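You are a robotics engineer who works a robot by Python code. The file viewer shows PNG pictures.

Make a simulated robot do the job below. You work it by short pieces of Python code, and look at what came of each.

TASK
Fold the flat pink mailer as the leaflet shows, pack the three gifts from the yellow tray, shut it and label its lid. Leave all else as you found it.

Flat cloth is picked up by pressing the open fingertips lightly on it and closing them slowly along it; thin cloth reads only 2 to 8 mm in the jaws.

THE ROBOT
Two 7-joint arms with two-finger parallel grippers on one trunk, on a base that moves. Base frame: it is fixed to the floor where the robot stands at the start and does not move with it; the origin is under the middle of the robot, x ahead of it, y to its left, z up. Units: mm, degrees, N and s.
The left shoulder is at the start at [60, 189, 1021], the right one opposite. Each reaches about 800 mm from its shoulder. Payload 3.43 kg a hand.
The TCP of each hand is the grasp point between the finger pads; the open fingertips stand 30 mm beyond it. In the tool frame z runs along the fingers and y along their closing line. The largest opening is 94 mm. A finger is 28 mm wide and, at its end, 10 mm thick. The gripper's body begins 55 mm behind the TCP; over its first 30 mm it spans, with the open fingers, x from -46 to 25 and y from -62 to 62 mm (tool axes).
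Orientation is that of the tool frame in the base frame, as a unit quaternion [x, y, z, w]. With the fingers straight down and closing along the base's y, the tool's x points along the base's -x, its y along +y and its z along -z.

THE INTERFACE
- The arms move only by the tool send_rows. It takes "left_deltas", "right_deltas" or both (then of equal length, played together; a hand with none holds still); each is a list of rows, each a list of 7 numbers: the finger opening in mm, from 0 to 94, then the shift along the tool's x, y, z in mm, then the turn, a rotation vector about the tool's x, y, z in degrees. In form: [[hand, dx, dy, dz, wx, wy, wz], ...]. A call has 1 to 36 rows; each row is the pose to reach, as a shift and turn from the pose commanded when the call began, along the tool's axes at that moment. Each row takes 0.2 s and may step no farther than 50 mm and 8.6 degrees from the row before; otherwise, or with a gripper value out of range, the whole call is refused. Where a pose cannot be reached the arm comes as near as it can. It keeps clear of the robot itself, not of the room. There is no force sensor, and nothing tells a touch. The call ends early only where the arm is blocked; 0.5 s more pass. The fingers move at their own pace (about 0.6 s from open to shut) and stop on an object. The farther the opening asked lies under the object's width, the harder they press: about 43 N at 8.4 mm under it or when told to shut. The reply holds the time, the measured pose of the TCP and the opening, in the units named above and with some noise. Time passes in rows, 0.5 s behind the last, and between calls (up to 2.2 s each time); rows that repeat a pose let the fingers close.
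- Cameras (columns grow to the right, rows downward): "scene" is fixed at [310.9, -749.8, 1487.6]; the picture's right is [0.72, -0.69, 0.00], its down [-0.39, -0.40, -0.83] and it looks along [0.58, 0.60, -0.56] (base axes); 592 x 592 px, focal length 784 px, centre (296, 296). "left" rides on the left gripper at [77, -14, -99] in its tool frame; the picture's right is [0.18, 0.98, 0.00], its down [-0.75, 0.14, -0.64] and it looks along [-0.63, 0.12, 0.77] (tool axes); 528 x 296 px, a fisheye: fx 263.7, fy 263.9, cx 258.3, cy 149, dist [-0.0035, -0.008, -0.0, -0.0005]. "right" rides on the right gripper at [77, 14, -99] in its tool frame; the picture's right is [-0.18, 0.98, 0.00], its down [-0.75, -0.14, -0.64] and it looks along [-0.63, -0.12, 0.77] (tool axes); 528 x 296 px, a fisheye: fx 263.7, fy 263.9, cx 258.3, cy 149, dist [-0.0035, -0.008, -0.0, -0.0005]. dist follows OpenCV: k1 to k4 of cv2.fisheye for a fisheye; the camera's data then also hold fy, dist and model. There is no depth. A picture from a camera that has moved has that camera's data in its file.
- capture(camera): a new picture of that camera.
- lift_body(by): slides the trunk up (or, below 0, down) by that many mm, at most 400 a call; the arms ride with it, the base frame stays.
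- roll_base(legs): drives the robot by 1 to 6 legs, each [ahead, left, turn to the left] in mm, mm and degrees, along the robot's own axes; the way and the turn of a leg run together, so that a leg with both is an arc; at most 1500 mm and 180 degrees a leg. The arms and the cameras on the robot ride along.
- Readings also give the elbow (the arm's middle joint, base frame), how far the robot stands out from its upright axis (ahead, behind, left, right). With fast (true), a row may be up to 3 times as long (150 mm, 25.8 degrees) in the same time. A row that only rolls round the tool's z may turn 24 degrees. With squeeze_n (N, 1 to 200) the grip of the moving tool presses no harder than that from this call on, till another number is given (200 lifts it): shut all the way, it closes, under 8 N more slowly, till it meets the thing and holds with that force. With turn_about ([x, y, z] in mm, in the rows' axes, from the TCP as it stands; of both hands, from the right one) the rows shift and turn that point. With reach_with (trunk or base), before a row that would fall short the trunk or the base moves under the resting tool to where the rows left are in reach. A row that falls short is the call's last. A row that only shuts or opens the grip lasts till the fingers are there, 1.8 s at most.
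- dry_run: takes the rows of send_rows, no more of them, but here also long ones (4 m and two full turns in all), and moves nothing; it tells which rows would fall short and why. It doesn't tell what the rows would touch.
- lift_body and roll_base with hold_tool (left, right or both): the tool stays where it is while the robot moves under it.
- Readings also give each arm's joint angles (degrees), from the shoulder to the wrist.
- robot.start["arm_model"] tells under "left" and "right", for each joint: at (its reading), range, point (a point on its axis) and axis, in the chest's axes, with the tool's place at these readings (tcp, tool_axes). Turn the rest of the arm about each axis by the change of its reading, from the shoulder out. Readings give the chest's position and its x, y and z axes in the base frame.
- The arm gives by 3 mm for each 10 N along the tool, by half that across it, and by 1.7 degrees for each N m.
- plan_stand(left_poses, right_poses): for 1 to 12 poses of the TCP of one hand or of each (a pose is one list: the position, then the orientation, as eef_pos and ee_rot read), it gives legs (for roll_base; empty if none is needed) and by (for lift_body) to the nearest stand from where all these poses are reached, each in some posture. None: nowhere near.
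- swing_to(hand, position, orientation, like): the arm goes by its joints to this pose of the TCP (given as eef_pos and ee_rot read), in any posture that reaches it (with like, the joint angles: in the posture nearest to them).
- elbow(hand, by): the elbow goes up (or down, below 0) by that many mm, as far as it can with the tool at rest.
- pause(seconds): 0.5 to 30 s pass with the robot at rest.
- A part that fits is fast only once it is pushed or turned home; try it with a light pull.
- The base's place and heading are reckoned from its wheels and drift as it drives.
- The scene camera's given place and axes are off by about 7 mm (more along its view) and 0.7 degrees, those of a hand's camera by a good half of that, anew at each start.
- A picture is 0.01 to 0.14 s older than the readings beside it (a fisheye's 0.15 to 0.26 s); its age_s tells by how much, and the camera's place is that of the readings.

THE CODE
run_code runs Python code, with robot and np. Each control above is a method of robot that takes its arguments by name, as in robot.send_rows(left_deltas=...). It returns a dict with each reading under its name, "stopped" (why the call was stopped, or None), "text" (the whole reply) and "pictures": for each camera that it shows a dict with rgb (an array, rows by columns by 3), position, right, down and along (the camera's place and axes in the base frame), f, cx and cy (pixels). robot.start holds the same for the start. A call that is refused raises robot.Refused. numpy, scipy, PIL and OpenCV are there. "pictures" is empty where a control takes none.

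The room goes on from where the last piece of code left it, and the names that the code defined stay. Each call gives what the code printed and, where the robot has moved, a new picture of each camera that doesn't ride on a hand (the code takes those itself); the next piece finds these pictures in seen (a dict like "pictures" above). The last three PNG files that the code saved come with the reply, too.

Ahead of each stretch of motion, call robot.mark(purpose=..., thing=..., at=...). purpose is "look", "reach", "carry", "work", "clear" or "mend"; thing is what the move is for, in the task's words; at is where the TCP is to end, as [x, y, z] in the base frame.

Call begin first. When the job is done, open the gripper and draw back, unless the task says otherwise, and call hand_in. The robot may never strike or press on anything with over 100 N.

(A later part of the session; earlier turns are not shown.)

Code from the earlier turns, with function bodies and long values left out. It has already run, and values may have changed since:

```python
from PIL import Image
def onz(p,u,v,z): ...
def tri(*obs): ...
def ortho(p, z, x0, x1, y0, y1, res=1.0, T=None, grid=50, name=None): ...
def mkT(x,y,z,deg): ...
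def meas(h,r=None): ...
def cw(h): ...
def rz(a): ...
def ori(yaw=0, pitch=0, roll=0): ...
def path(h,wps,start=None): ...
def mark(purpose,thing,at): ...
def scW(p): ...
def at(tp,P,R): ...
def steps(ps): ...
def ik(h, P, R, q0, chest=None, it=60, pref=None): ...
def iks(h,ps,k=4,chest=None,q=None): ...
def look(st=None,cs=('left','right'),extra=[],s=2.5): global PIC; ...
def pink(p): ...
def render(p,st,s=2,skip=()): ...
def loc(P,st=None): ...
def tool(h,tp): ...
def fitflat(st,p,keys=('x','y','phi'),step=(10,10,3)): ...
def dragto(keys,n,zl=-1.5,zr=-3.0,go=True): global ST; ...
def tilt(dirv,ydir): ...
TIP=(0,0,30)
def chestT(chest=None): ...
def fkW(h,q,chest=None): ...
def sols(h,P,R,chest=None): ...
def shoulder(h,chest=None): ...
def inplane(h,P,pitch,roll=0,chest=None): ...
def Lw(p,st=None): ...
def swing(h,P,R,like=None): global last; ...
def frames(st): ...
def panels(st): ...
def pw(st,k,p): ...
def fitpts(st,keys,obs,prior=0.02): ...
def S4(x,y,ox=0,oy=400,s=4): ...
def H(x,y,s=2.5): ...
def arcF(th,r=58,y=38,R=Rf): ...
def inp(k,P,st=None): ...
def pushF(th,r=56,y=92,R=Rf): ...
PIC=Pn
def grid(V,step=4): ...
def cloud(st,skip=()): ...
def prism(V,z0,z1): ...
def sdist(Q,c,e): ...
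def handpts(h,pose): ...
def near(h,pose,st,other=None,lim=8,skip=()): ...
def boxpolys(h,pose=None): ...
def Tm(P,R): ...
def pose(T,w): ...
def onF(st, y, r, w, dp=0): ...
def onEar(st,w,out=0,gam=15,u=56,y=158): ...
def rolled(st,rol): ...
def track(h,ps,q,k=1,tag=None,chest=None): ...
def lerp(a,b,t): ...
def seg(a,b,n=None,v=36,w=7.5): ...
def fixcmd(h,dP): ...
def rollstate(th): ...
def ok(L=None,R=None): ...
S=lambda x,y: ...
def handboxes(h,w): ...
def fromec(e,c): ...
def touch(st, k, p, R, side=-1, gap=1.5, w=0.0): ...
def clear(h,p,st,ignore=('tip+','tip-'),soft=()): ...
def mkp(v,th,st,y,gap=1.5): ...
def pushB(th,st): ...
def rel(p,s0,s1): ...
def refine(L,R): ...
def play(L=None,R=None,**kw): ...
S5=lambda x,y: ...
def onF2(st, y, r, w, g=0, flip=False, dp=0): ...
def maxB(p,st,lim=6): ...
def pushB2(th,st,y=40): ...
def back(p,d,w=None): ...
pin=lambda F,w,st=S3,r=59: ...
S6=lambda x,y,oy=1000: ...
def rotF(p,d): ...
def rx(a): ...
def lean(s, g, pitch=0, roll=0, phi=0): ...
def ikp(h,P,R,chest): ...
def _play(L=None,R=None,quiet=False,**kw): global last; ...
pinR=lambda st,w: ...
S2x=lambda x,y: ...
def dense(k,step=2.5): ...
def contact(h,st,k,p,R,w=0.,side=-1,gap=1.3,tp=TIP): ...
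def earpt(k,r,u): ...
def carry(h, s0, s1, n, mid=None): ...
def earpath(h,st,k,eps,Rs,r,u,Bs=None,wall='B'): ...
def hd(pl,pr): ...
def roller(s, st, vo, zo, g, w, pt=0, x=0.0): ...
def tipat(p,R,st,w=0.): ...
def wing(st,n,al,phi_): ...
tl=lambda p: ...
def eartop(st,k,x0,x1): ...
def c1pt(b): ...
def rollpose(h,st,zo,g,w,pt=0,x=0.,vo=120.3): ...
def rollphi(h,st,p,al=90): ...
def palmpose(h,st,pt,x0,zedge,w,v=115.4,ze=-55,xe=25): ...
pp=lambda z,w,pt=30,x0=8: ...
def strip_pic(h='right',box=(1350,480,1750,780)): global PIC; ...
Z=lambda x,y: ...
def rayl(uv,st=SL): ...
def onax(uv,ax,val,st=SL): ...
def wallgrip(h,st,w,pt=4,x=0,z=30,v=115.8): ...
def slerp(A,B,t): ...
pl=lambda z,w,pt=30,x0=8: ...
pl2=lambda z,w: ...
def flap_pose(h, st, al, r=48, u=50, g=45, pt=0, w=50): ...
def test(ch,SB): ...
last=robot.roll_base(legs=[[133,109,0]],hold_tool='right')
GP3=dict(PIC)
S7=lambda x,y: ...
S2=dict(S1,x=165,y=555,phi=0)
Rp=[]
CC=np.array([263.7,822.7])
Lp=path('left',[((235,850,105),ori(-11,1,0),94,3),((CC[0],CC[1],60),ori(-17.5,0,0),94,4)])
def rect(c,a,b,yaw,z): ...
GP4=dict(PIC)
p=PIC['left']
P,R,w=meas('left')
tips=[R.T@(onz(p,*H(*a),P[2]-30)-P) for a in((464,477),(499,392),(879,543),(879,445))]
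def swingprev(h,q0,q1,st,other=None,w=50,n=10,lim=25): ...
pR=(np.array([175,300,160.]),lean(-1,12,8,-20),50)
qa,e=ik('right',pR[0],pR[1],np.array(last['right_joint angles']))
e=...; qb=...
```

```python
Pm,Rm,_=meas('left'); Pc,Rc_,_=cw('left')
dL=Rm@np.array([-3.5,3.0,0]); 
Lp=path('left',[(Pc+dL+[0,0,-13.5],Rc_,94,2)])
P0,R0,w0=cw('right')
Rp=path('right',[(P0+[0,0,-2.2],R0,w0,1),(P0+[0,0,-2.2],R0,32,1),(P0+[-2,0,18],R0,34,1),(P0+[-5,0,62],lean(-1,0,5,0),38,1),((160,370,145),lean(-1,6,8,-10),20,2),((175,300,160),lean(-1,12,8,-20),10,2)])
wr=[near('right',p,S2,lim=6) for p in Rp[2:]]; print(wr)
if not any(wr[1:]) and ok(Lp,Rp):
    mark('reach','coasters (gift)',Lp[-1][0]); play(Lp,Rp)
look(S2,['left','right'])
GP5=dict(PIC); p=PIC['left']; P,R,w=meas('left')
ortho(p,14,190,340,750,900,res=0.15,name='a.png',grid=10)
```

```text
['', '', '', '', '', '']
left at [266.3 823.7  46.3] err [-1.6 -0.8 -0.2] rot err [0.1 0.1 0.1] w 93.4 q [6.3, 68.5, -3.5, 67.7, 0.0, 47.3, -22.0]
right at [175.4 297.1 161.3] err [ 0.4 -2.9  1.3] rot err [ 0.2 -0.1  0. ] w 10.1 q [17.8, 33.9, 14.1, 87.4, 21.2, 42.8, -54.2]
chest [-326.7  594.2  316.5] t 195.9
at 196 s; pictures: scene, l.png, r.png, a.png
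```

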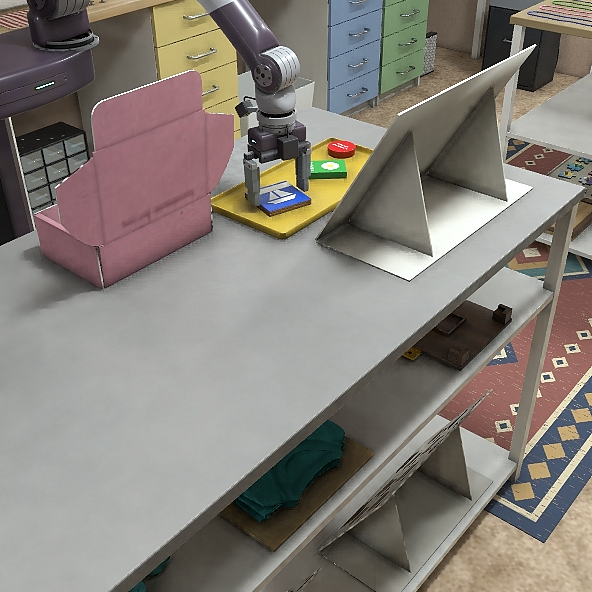

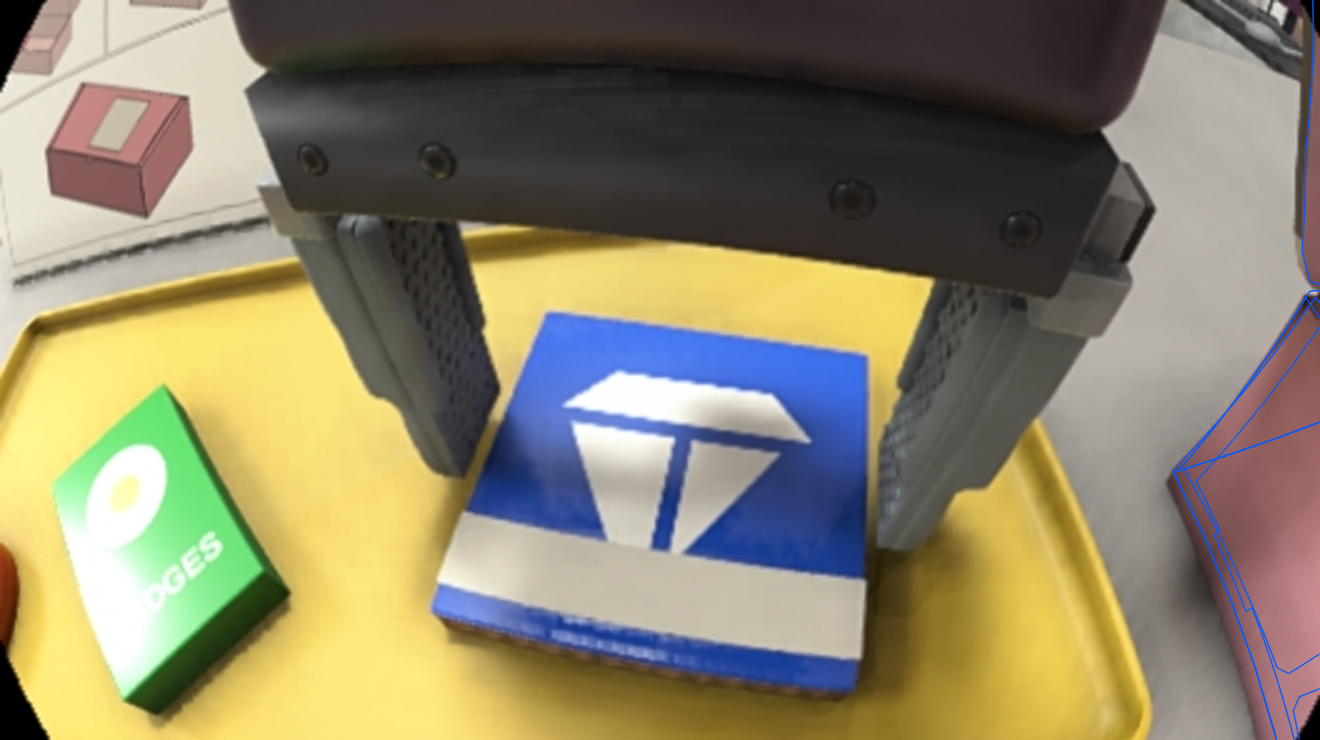

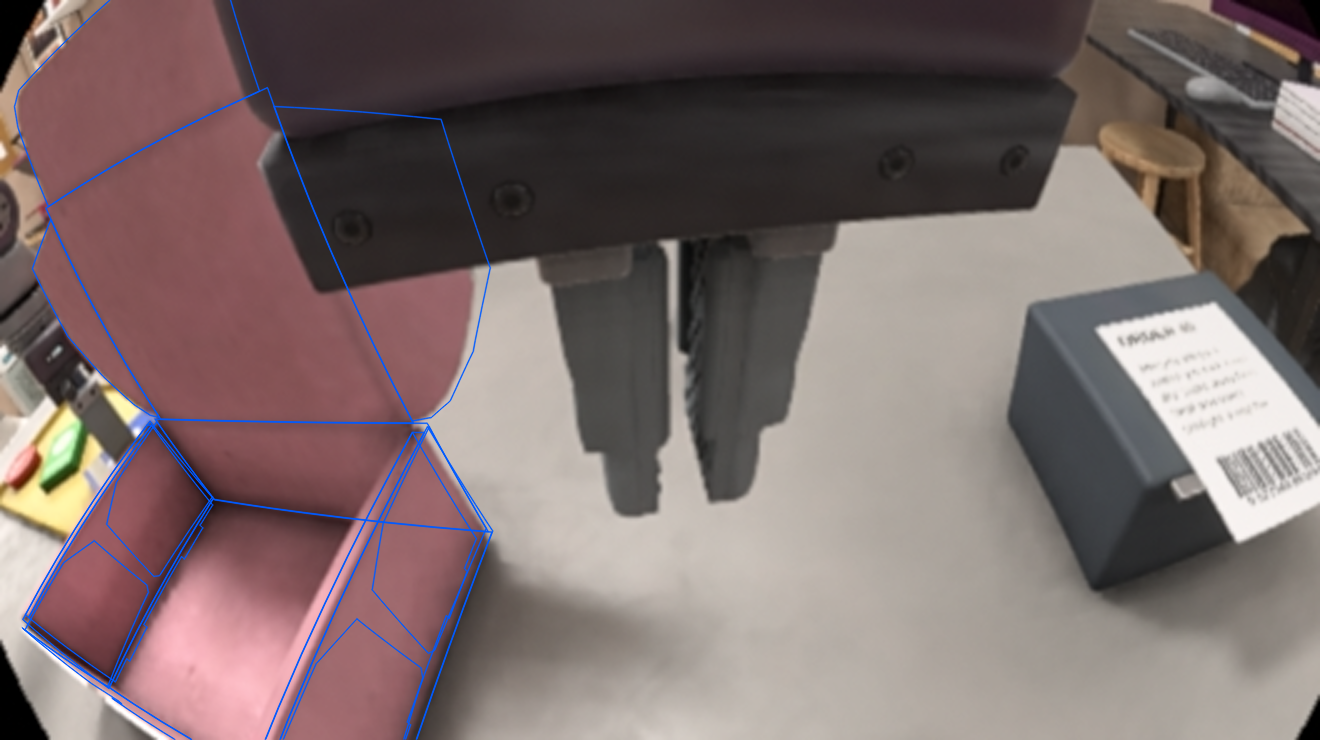

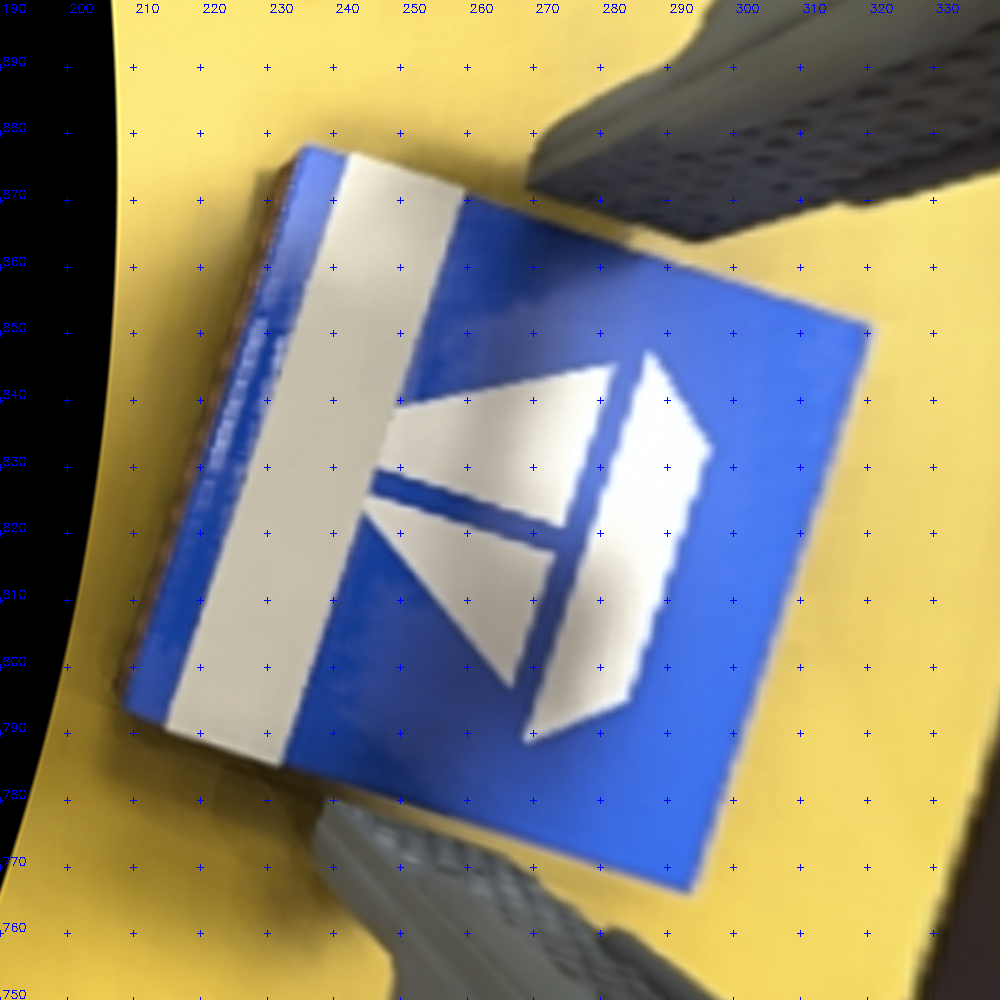

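```python
GR1=dict(PIC)
Pc,Rc_,_=cw('left')
Lp=path('left',[(Pc+[0,0,-11.5],Rc_,94,1),(None,None,None,1),(None,None,70,1)])
mark('reach','coasters (gift)',Lp[-1][0]); play(Lp,squeeze_n=25)
wC=meas('left')[2]; print('width',wC)
PC=Lw((5,-42,0),S2); 
Lp=path('left',[(Pc+[0,0,10],Rc_,70,1),((235,815,95),ori(-14,2,0),70,2),((180,770,135),ori(-8,3,0),70,2),((150,690,138),ori(-3,3,0),70,2),((155,580,138),ori(0,2,0),70,3),((PC[0]-2,PC[1]+3,125),ori(0,0,0),70,2),((PC[0],PC[1],70),ori(0,0,0),70,2)])
wl=[near('left',(p[0],p[1],92),S2,cw('right'),lim=7) for p in Lp]; print(wl)
Cl=np.concatenate(list(cloud(S2).values()))
print([round(sdist((Cl-p[0])@p[1],np.array([0,0,26]),np.array([45,45,6])).min()) for p in Lp]); print(ok(Lp))
look(S2,['left'])
```

```text
left at [266.5 824.6  35.3] err [-1.4  0.1  0.3] rot err [-0.   0.3 -0.2] w 89.3 q [6.4, 70.2, -3.3, 66.4, 0.0, 46.8, -22.4]
right at [175.6 297.  161.1] err [ 0.6 -3.   1.1] rot err [ 0.2 -0.1  0. ] w 10.1 q [17.8, 33.8, 14.2, 87.4, 21.1, 42.7, -54.0]
chest [-326.2  593.5  317.1] t 197.2
width 89.3
['tip+/gifts:0 tip-/gifts:0', '', '', '', '', '', '', '', '', '', '', '', '', '']
[105, 86, 68, 38, 33, 31, 26, 26, 26, 41, 42, 32, 27, 25]
True
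at 197 s; pictures: scene, l.png
```

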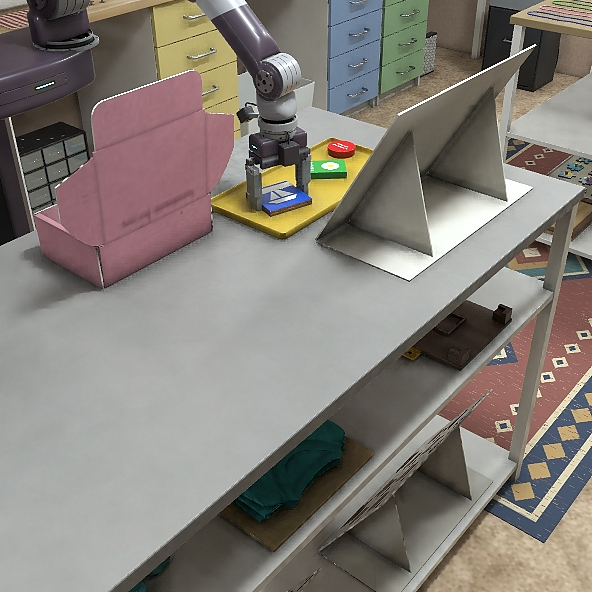

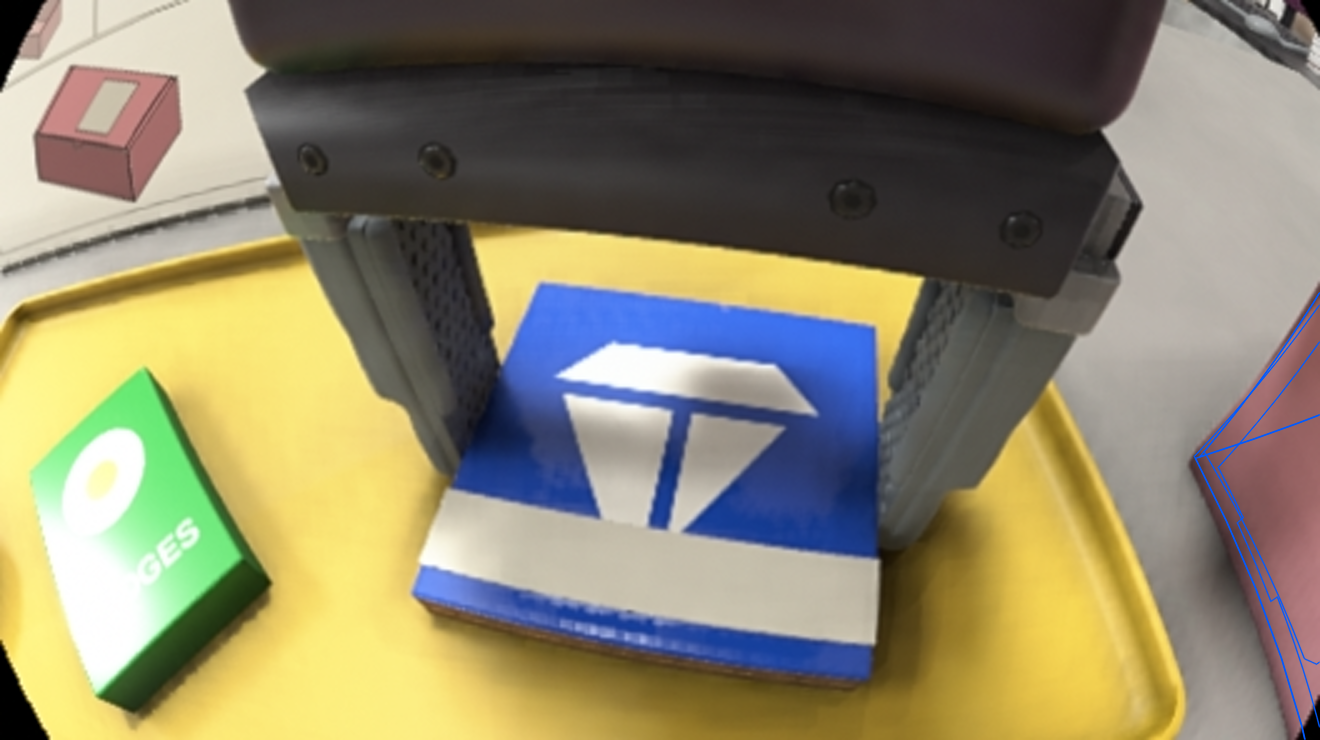

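```python
Lp+=path('left',[((PC[0],PC[1],42),ori(0,0,0),70,1),((PC[0],PC[1],35),None,70,1)],start=Lp[-1])
print(near('left',(Lp[-1][0],Lp[-1][1],94),S2,lim=9))
mark('carry','coasters (gift)',Lp[-1][0]); play(Lp)
look(S2,['left','right'])
```

```text
tip+/base:3 tip-/base:3 fin-/sR:8 fin-/iR:8 tip+/table:4 tip-/table:4
left at [168.3 507.3  34.9] err [-2.4 -1.7 -0.1] rot err [ 0.1 -0.1 -0.2] w 89.3 q [-30.6, 63.9, 2.4, 71.6, -0.2, 41.8, 32.3]
right at [175.1 297.3 161.7] err [ 0.1 -2.7  1.7] rot err [ 0.2 -0.1  0. ] w 10.1 q [17.7, 33.9, 14.1, 87.4, 21.1, 42.7, -53.9]
chest [-326.1  592.6  317.7] t 201.5
at 202 s; pictures: scene, l.png, r.png
```

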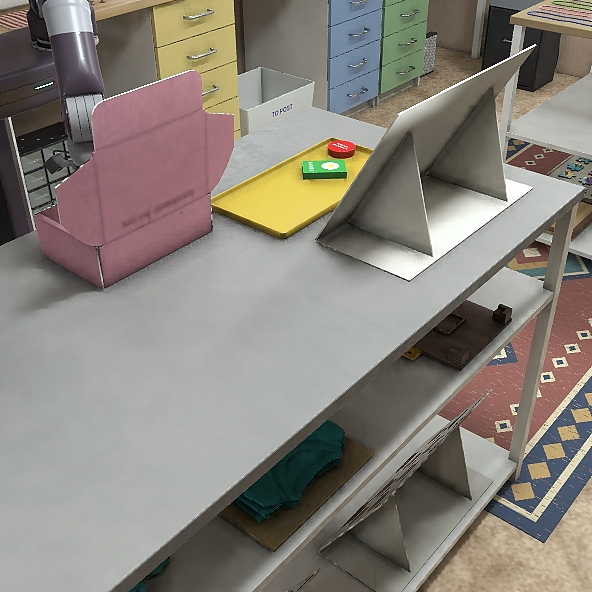

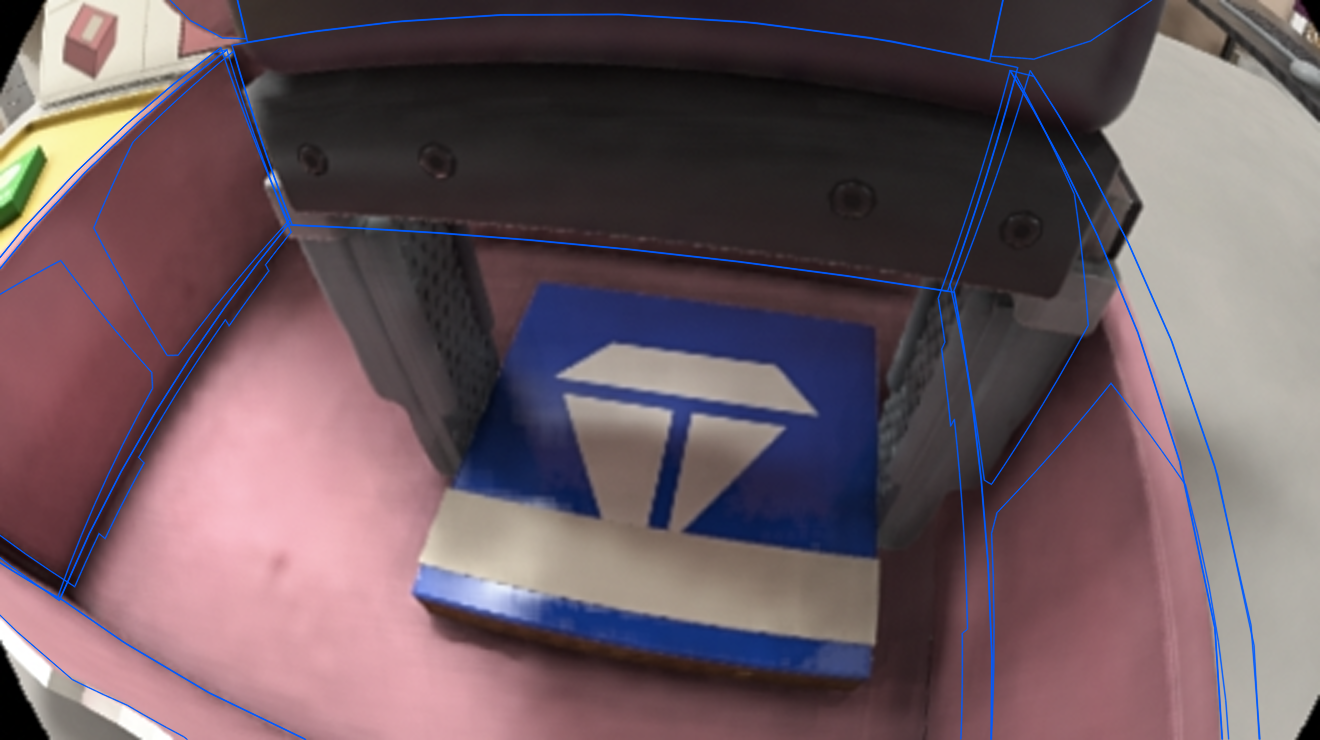

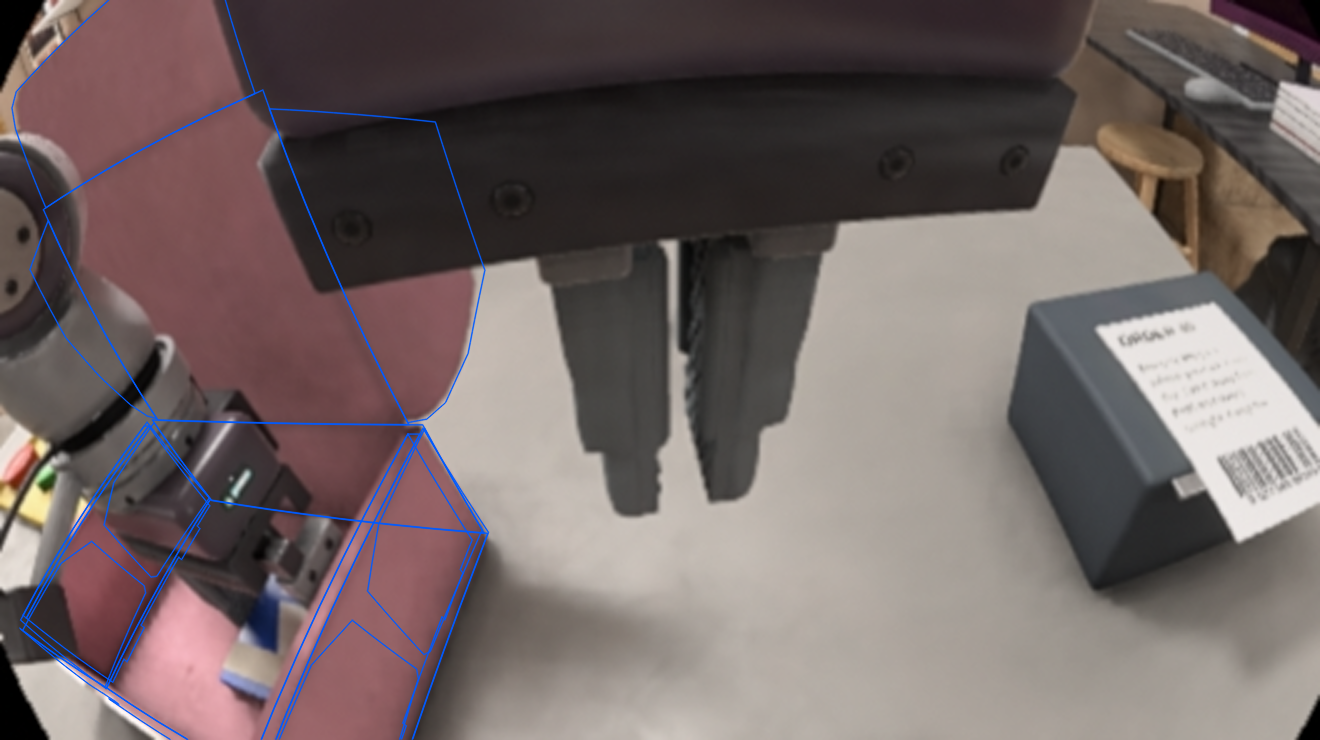

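```python
GP6=dict(PIC); T=mkT(S2['x'],S2['y'],0,S2['phi'])
a=ortho(PIC['left'],3,-90,90,-135,135,res=0.3,T=T,grid=10); b=ortho(PIC['left'],79,-90,90,-135,135,res=0.3,T=T,grid=10)
Image.fromarray(np.concatenate([a,b],1)).save('a.png')
a=ortho(GR1['right'],3,-90,90,-135,135,res=0.3,T=T,grid=10); b=ortho(GR1['right'],79,-90,90,-135,135,res=0.3,T=T,grid=10)
Image.fromarray(np.concatenate([a,b],1)).save('b.png')
```

```text
at 202 s; pictures: a.png, b.png
```

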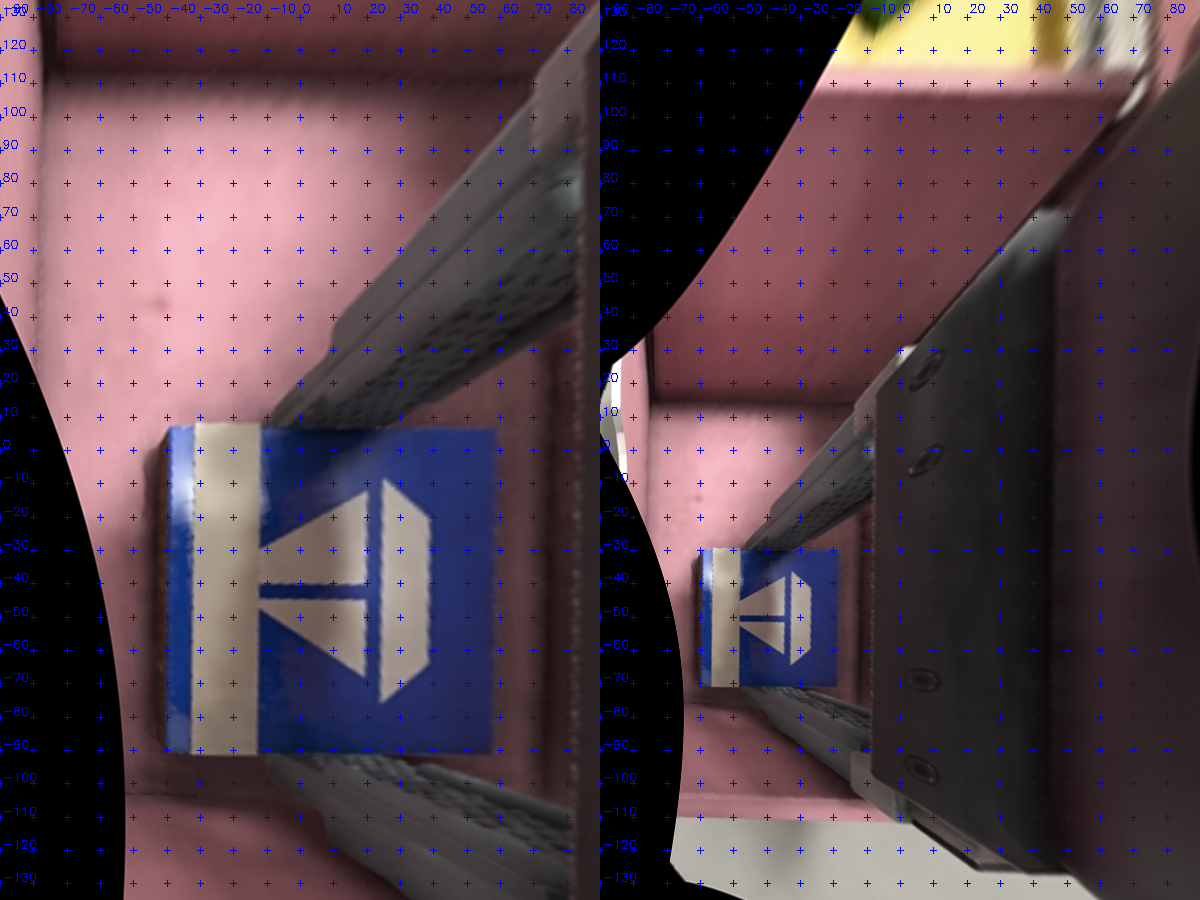

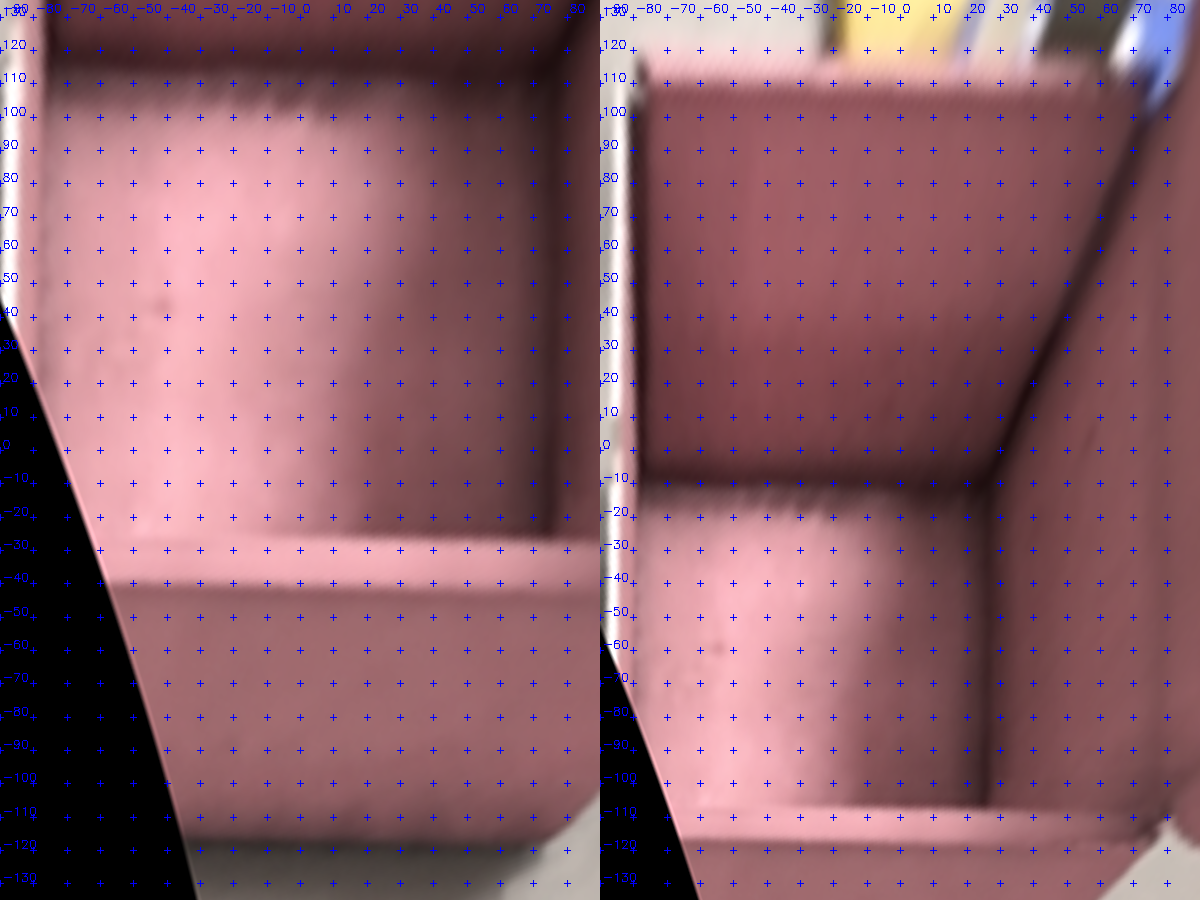

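```python
for G,pts in((GP4,[(157,693),(286,569),(185,401),(79,497)]),(GP5,[(127,697),(266,567),(164,385),(53,492)]),(GP3,[(529,534),(656,470),(561,344)])):
    cs=np.array([onz(G['left'],*H(*a),17) for a in pts]); print(cs[:,:2].round(1).tolist(),((cs[0]+cs[2])/2).round(1),np.degrees(np.arctan2(*(cs[2]-cs[1])[[1,0]])).round(1))
S2L=dict(S2,y=555.0)
Pc,Rc_,_=cw('left'); CP=np.array([259.,971.])
Lp=path('left',[(Pc+[0,1.5,0],Rc_,94,1),(None,None,None,1),(Pc+[0,2,20],Rc_,94,1),(Pc+[-6,10,90],ori(2,2,0),90,2),((150,680,128),ori(15,3,0),84,4),((175,800,125),ori(28,3,0),80,3),((240,940,95),ori(40,2,0),78,4),((CP[0],CP[1],62),ori(42.5,1,0),78,2)])
print([near('left',p,S2L,cw('right'),lim=7) for p in Lp]); print(ok(Lp))
```

```text
[[210.7, 959.8], [247.8, 921.0], [307.9, 976.8], [271.4, 1016.2]] [259.3 968.3  17. ] 42.9
[[209.7, 959.7], [245.8, 920.4], [306.6, 976.9], [268.3, 1015.1]] [258.2 968.3  17. ] 42.9
[[208.0, 961.3], [245.4, 921.1], [306.1, 977.3]] [257.1 969.3  17. ] 42.8
['tip+/base:3 tip-/base:3 fin-/sR:5 fin-/iR:5 tip+/table:4 tip-/table:4', 'tip+/base:3 tip-/base:3 fin-/sR:5 fin-/iR:5 tip+/table:4 tip-/table:4', 'fin-/sR:6 fin-/iR:6', '', '', '', '', '', '', '', '', '', '', '', '', '', '', 'tip+/gifts:6 tip-/gifts:6']
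True
at 202 s; pictures: scene
```

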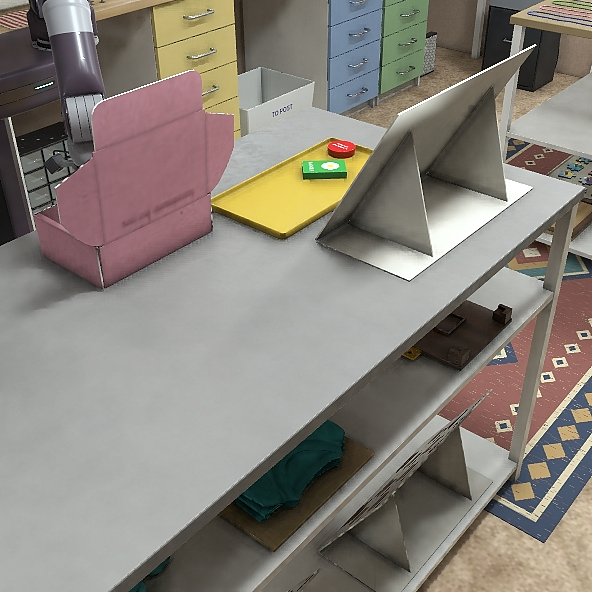

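```python
CP=np.array([258.5,969.]); RP=ori(42.8,0,0)
La=Lp[:5]
Lb=path('left',[((150,680,128),ori(15,3,0),84,4),((175,800,125),ori(28,3,0),80,3),((240,940,95),ori(40,2,0),78,4),((CP[0],CP[1],62),RP,78,2),((CP[0],CP[1],42),RP,78,1),((CP[0],CP[1],35.5),RP,78,1)],start=La[-1])
print(ok(La+Lb))
mark('reach','badge pack (gift)',Lb[-1][0]); play(La+Lb)
look(S2,['left','right'],extra=[rect(CP,83,54,42.8,17)])
```

```text
True
left at [258.8 969.3  34.7] err [ 0.3  0.3 -0.8] rot err [-0.1  0.2  0.1] w 78.1 q [21.7, 73.9, -0.6, 53.0, 0.1, 53.7, 22.8]
right at [175.3 298.4 162.6] err [ 0.3 -1.6  2.6] rot err [ 0.1 -0.2 -0. ] w 10.1 q [17.8, 33.8, 14.2, 87.4, 21.1, 42.6, -54.0]
chest [-327.4  594.   317.7] t 205.9
at 206 s; pictures: scene, l.png, r.png
```

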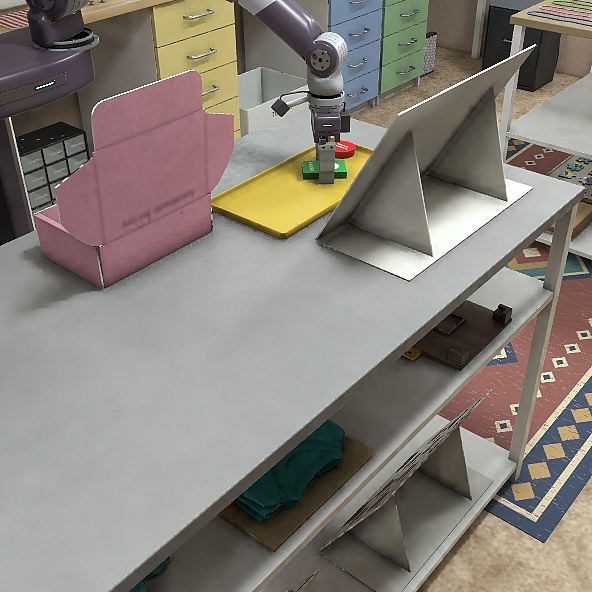

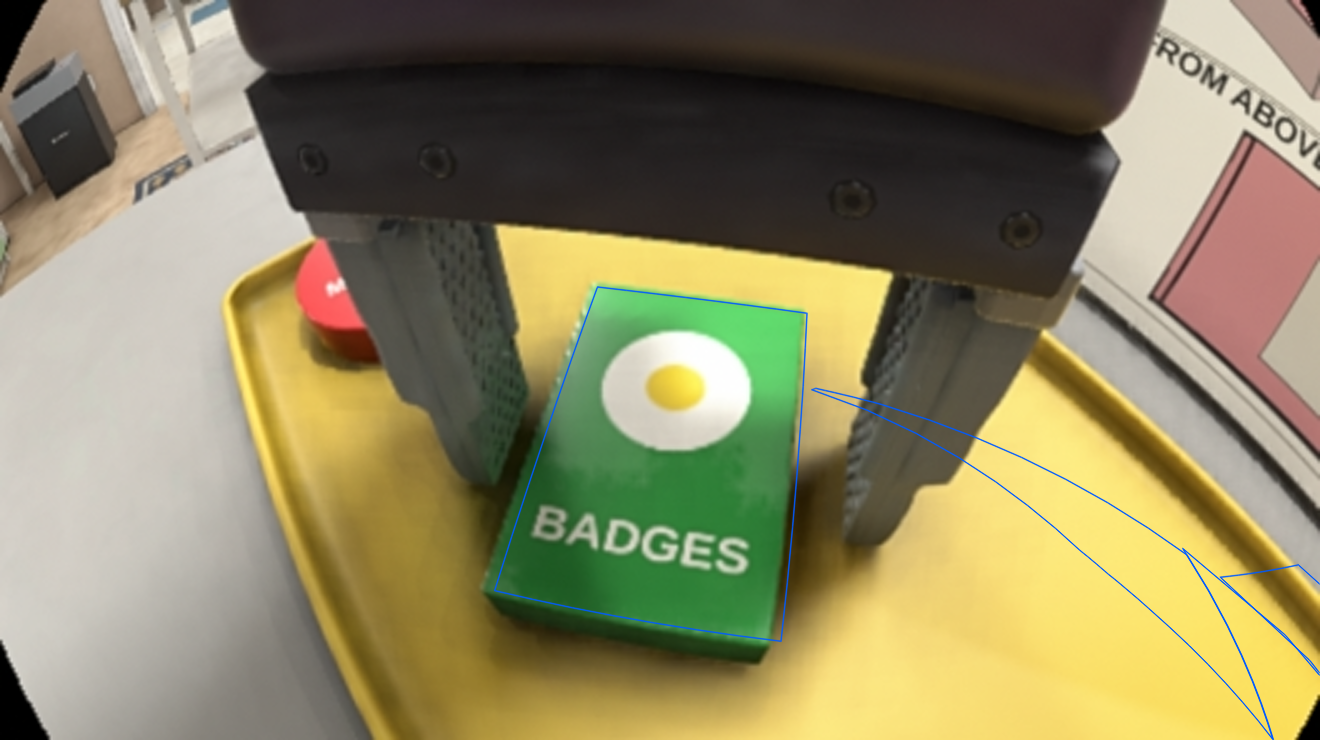

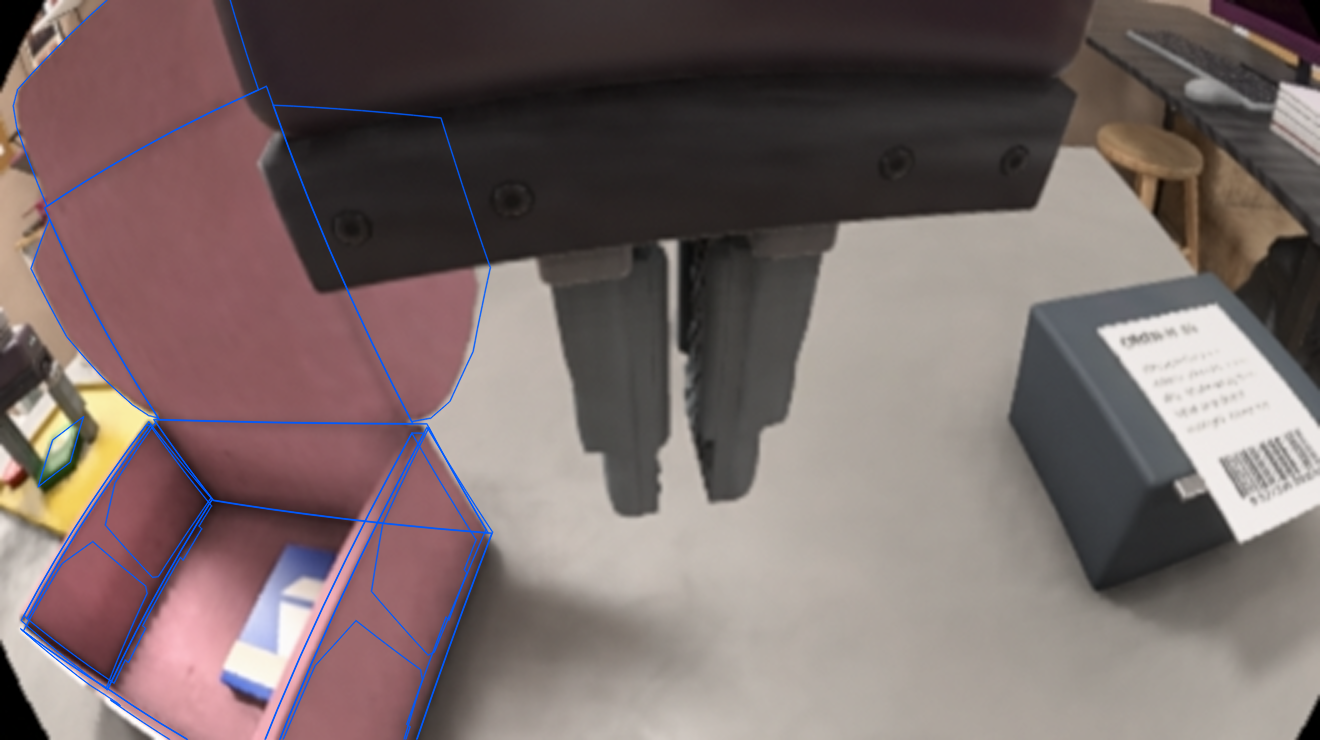

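```python
GP7=dict(PIC)
Pc,Rc_,_=cw('left'); Pg=Pc+Rc_@np.array([0,2,0])
Lp=path('left',[(Pg,Rc_,62,1),(None,None,40,1)])
play(Lp,squeeze_n=20,quiet=True); wP=meas('left')[2]; print('width',wP)
S2L['x']=164.5; PP=Lw((-22,50,0),S2L); R90=ori(90,0,0)
Lp=path('left',[(Pg+[-2,-2,22],ori(43,1,0),40,1),((225,915,110),ori(55,2,0),40,3),((160,790,132),ori(72,0,0),40,4),((PP[0],690,132),ori(85,0,0),40,3),((PP[0],PP[1]+8,120),R90,40,2),((PP[0],PP[1],75),R90,40,2),((PP[0],PP[1],42),R90,40,1),((PP[0],PP[1],35.3),R90,40,1)])
wl=[near('left',(p[0],p[1],66),S2L,cw('right'),lim=7) for p in Lp]; print(wl)
Cl=np.concatenate(list(cloud(S2L,skip=('base',)).values()))
d=[round(sdist((Cl-p[0])@p[1],np.array([0,0,24]),np.array([42,27,8])).min()) for p in Lp]; print(d)
iks('left',Lp,4)
if 50<wP<58 and min(d)>8 and not any(wl[1:-1]) and ok(Lp):
    mark('carry','badge pack (gift)',Lp[-1][0]); play(Lp)
look(S2L,['left','right'])
```

```text
width 53.4
['tip+/gifts:1 tip-/gifts:1', '', '', '', '', '', '', '', '', '', '', '', '', '', '', '', 'tip+/base:4 tip-/base:4 tip+/table:4 tip-/table:4']
[218, 194, 171, 149, 122, 100, 86, 72, 42, 23, 22, 16, 16, 16, 20, 20, 20]
left 3 [225. 915. 110.] [17. 42. 28. 59. -2. 49. 41.] 0.0
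left 7 [160. 790. 132.] [ 3. 30. 22. 90. -0. 39. 71.] 0.0
left 11 [142. 652. 126.] [-16.  32.  19.  91.  -0.  38. 105.] 0.0
left 15 [142. 605.  42.] [-22.  43.  25.  80.  -0.  31. 114.] 0.0
left 16 [142. 605.  35.] [-22.  44.  26.  79.  -0.  31. 114.] 0.0
left at [144.5 603.3  37.3] err [ 2.  -1.7  2. ] rot err [ 0.3 -0.1 -0.2] w 53.4 q [-21.9, 50.6, 12.4, 87.9, -0.4, 29.0, 113.9]
right at [175.1 297.8 161.5] err [ 0.1 -2.2  1.5] rot err [ 0.2 -0.1  0. ] w 10.1 q [17.8, 32.2, 18.5, 84.6, 21.0, 42.8, -53.9]
chest [-326.7  592.1  320.9] t 213.1
at 213 s; pictures: scene, l.png, r.png
```

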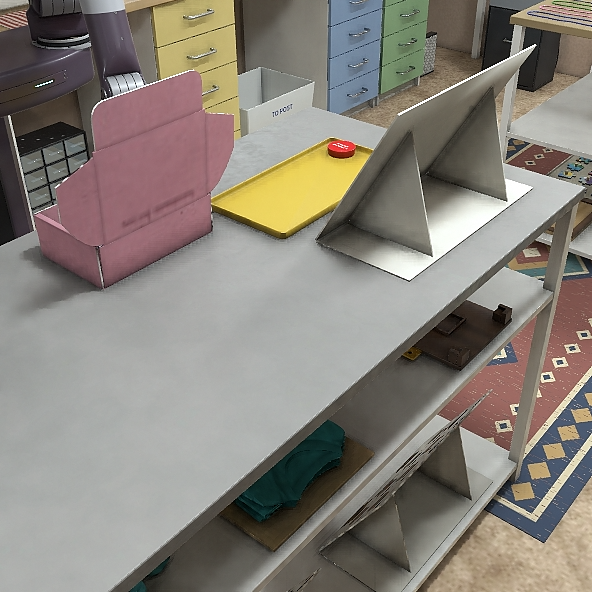

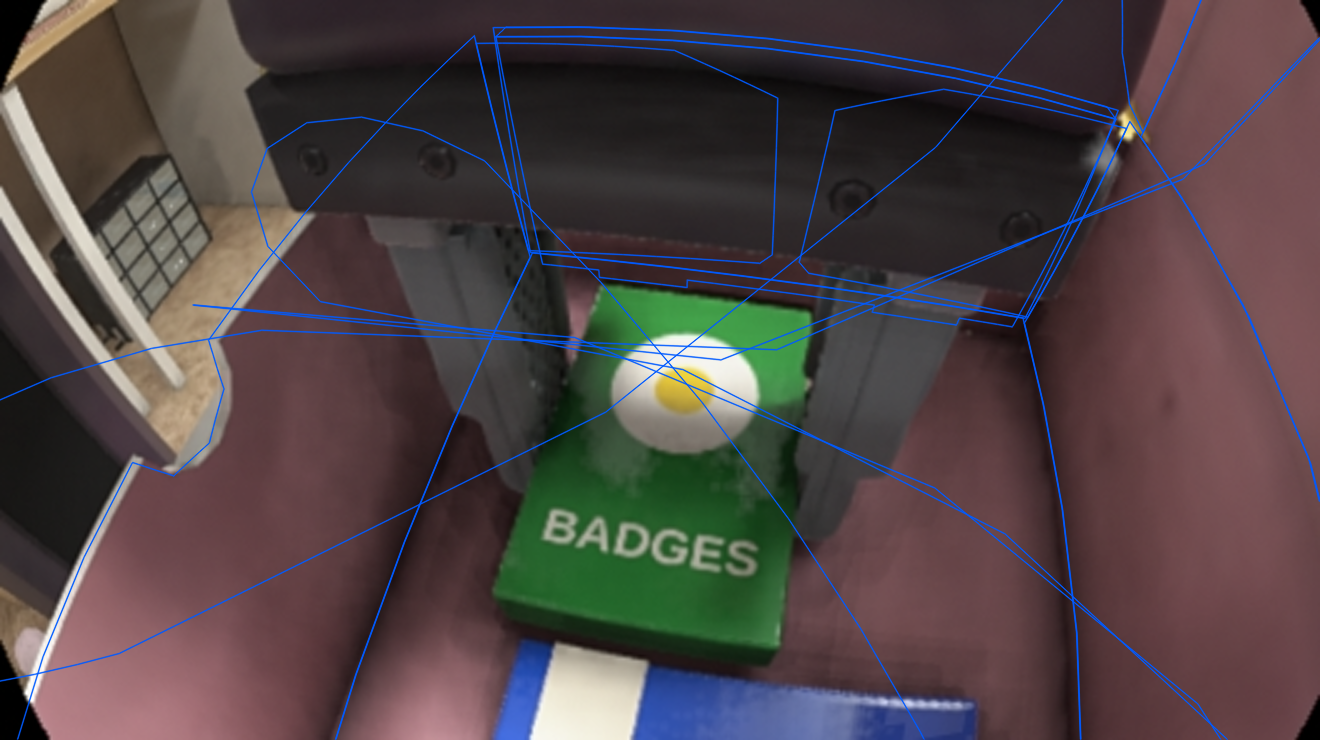

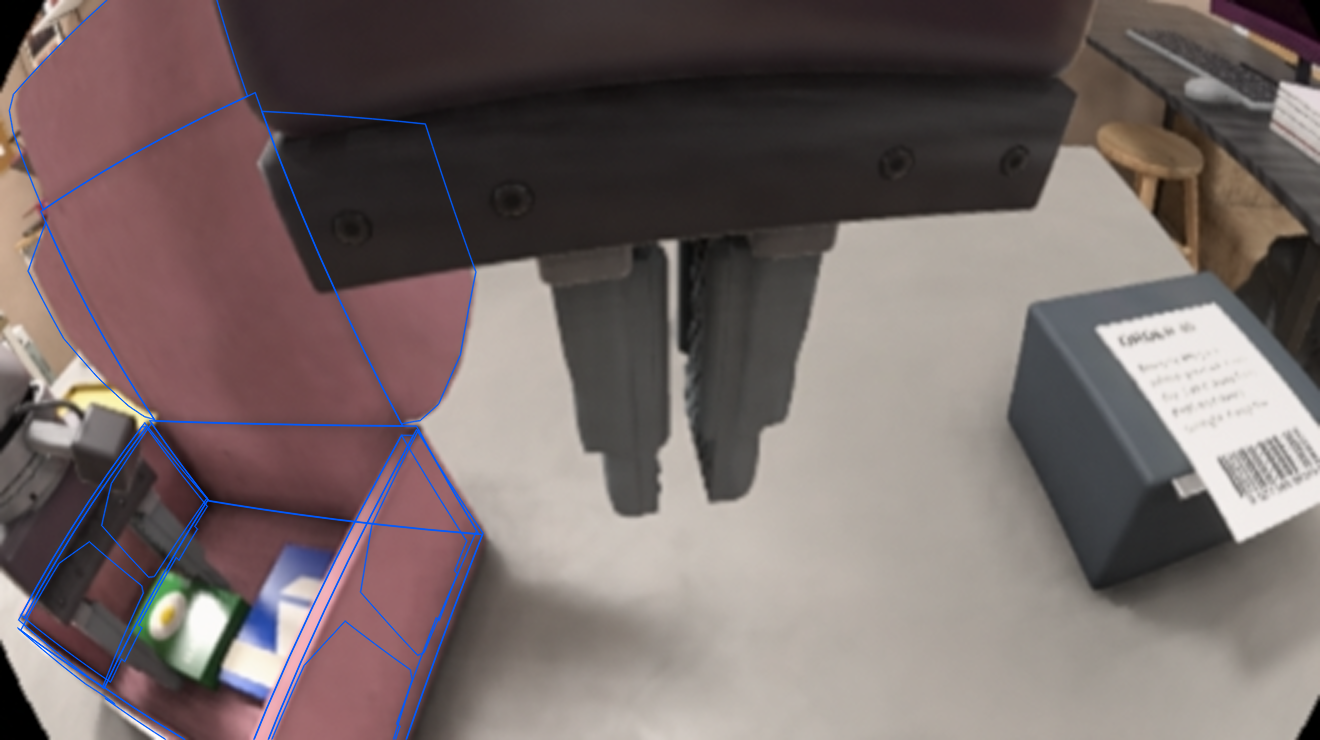

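```python
GP8=dict(PIC)
Pc,Rc_,_=cw('left'); Pd=Pc+[-3,1,-2.6]; CT=np.array([229.5,1066.5]); RT=ori(90,10,0)
Lp=path('left',[(Pd,Rc_,40,1),(None,None,64,1),(Pd+[0,0,25],Rc_,64,1),(Pd+[2,5,90],Rc_,68,2),((155,740,130),ori(90,4,0),76,3),((195,930,115),ori(90,8,0),78,5),(at(TIP,(CT[0],CT[1]-5,36),RT),RT,78,3)])
wl=[near('left',p,S2L,cw('right'),lim=5) for p in Lp]; print(wl); iks('left',Lp,4)
if not any(wl[2:]) and ok(Lp):
    mark('reach','red tin (gift)',Lp[-1][0]); play(Lp)
look(S2,['left','right'])
ortho(PIC['left'],17,160,300,1000,1130,res=0.15,grid=10,name='a.png')
```

```text
['tip+/base:1 tip-/base:1 tip+/table:2 tip-/table:2', 'tip+/base:1 tip-/base:1 tip+/table:2 tip-/table:2', '', '', '', '', '', '', '', '', '', '', '', '', '', '']
left 3 [140. 608.  90.] [-21.  38.  22.  85.   0.  35. 113.] 0.0
left 7 [155. 740. 130.] [ -6.  32.  20.  91.  -6.  38. 102.] 0.0
left 11 [187. 892. 118.] [ 13.  38.  20.  80. -11.  41.  87.] 0.0
left 15 [ 230. 1056.   66.] [ 28.  61.  23.  38. -11.  54.  70.] 0.0
left at [ 233.6 1056.2   66.3] err [ 4.1 -0.1  0.8] rot err [-0.4  0.2 -0. ] w 77.3 q [27.6, 69.0, 1.3, 55.0, -11.4, 51.0, 71.0]
right at [173.5 297.2 161.2] err [-1.5 -2.8  1.2] rot err [ 0.1 -0.2 -0. ] w 10.1 q [17.8, 32.1, 18.5, 84.7, 21.1, 42.7, -54.0]
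chest [-325.6  593.2  320.7] t 216.9
at 217 s; pictures: scene, l.png, r.png, a.png
```

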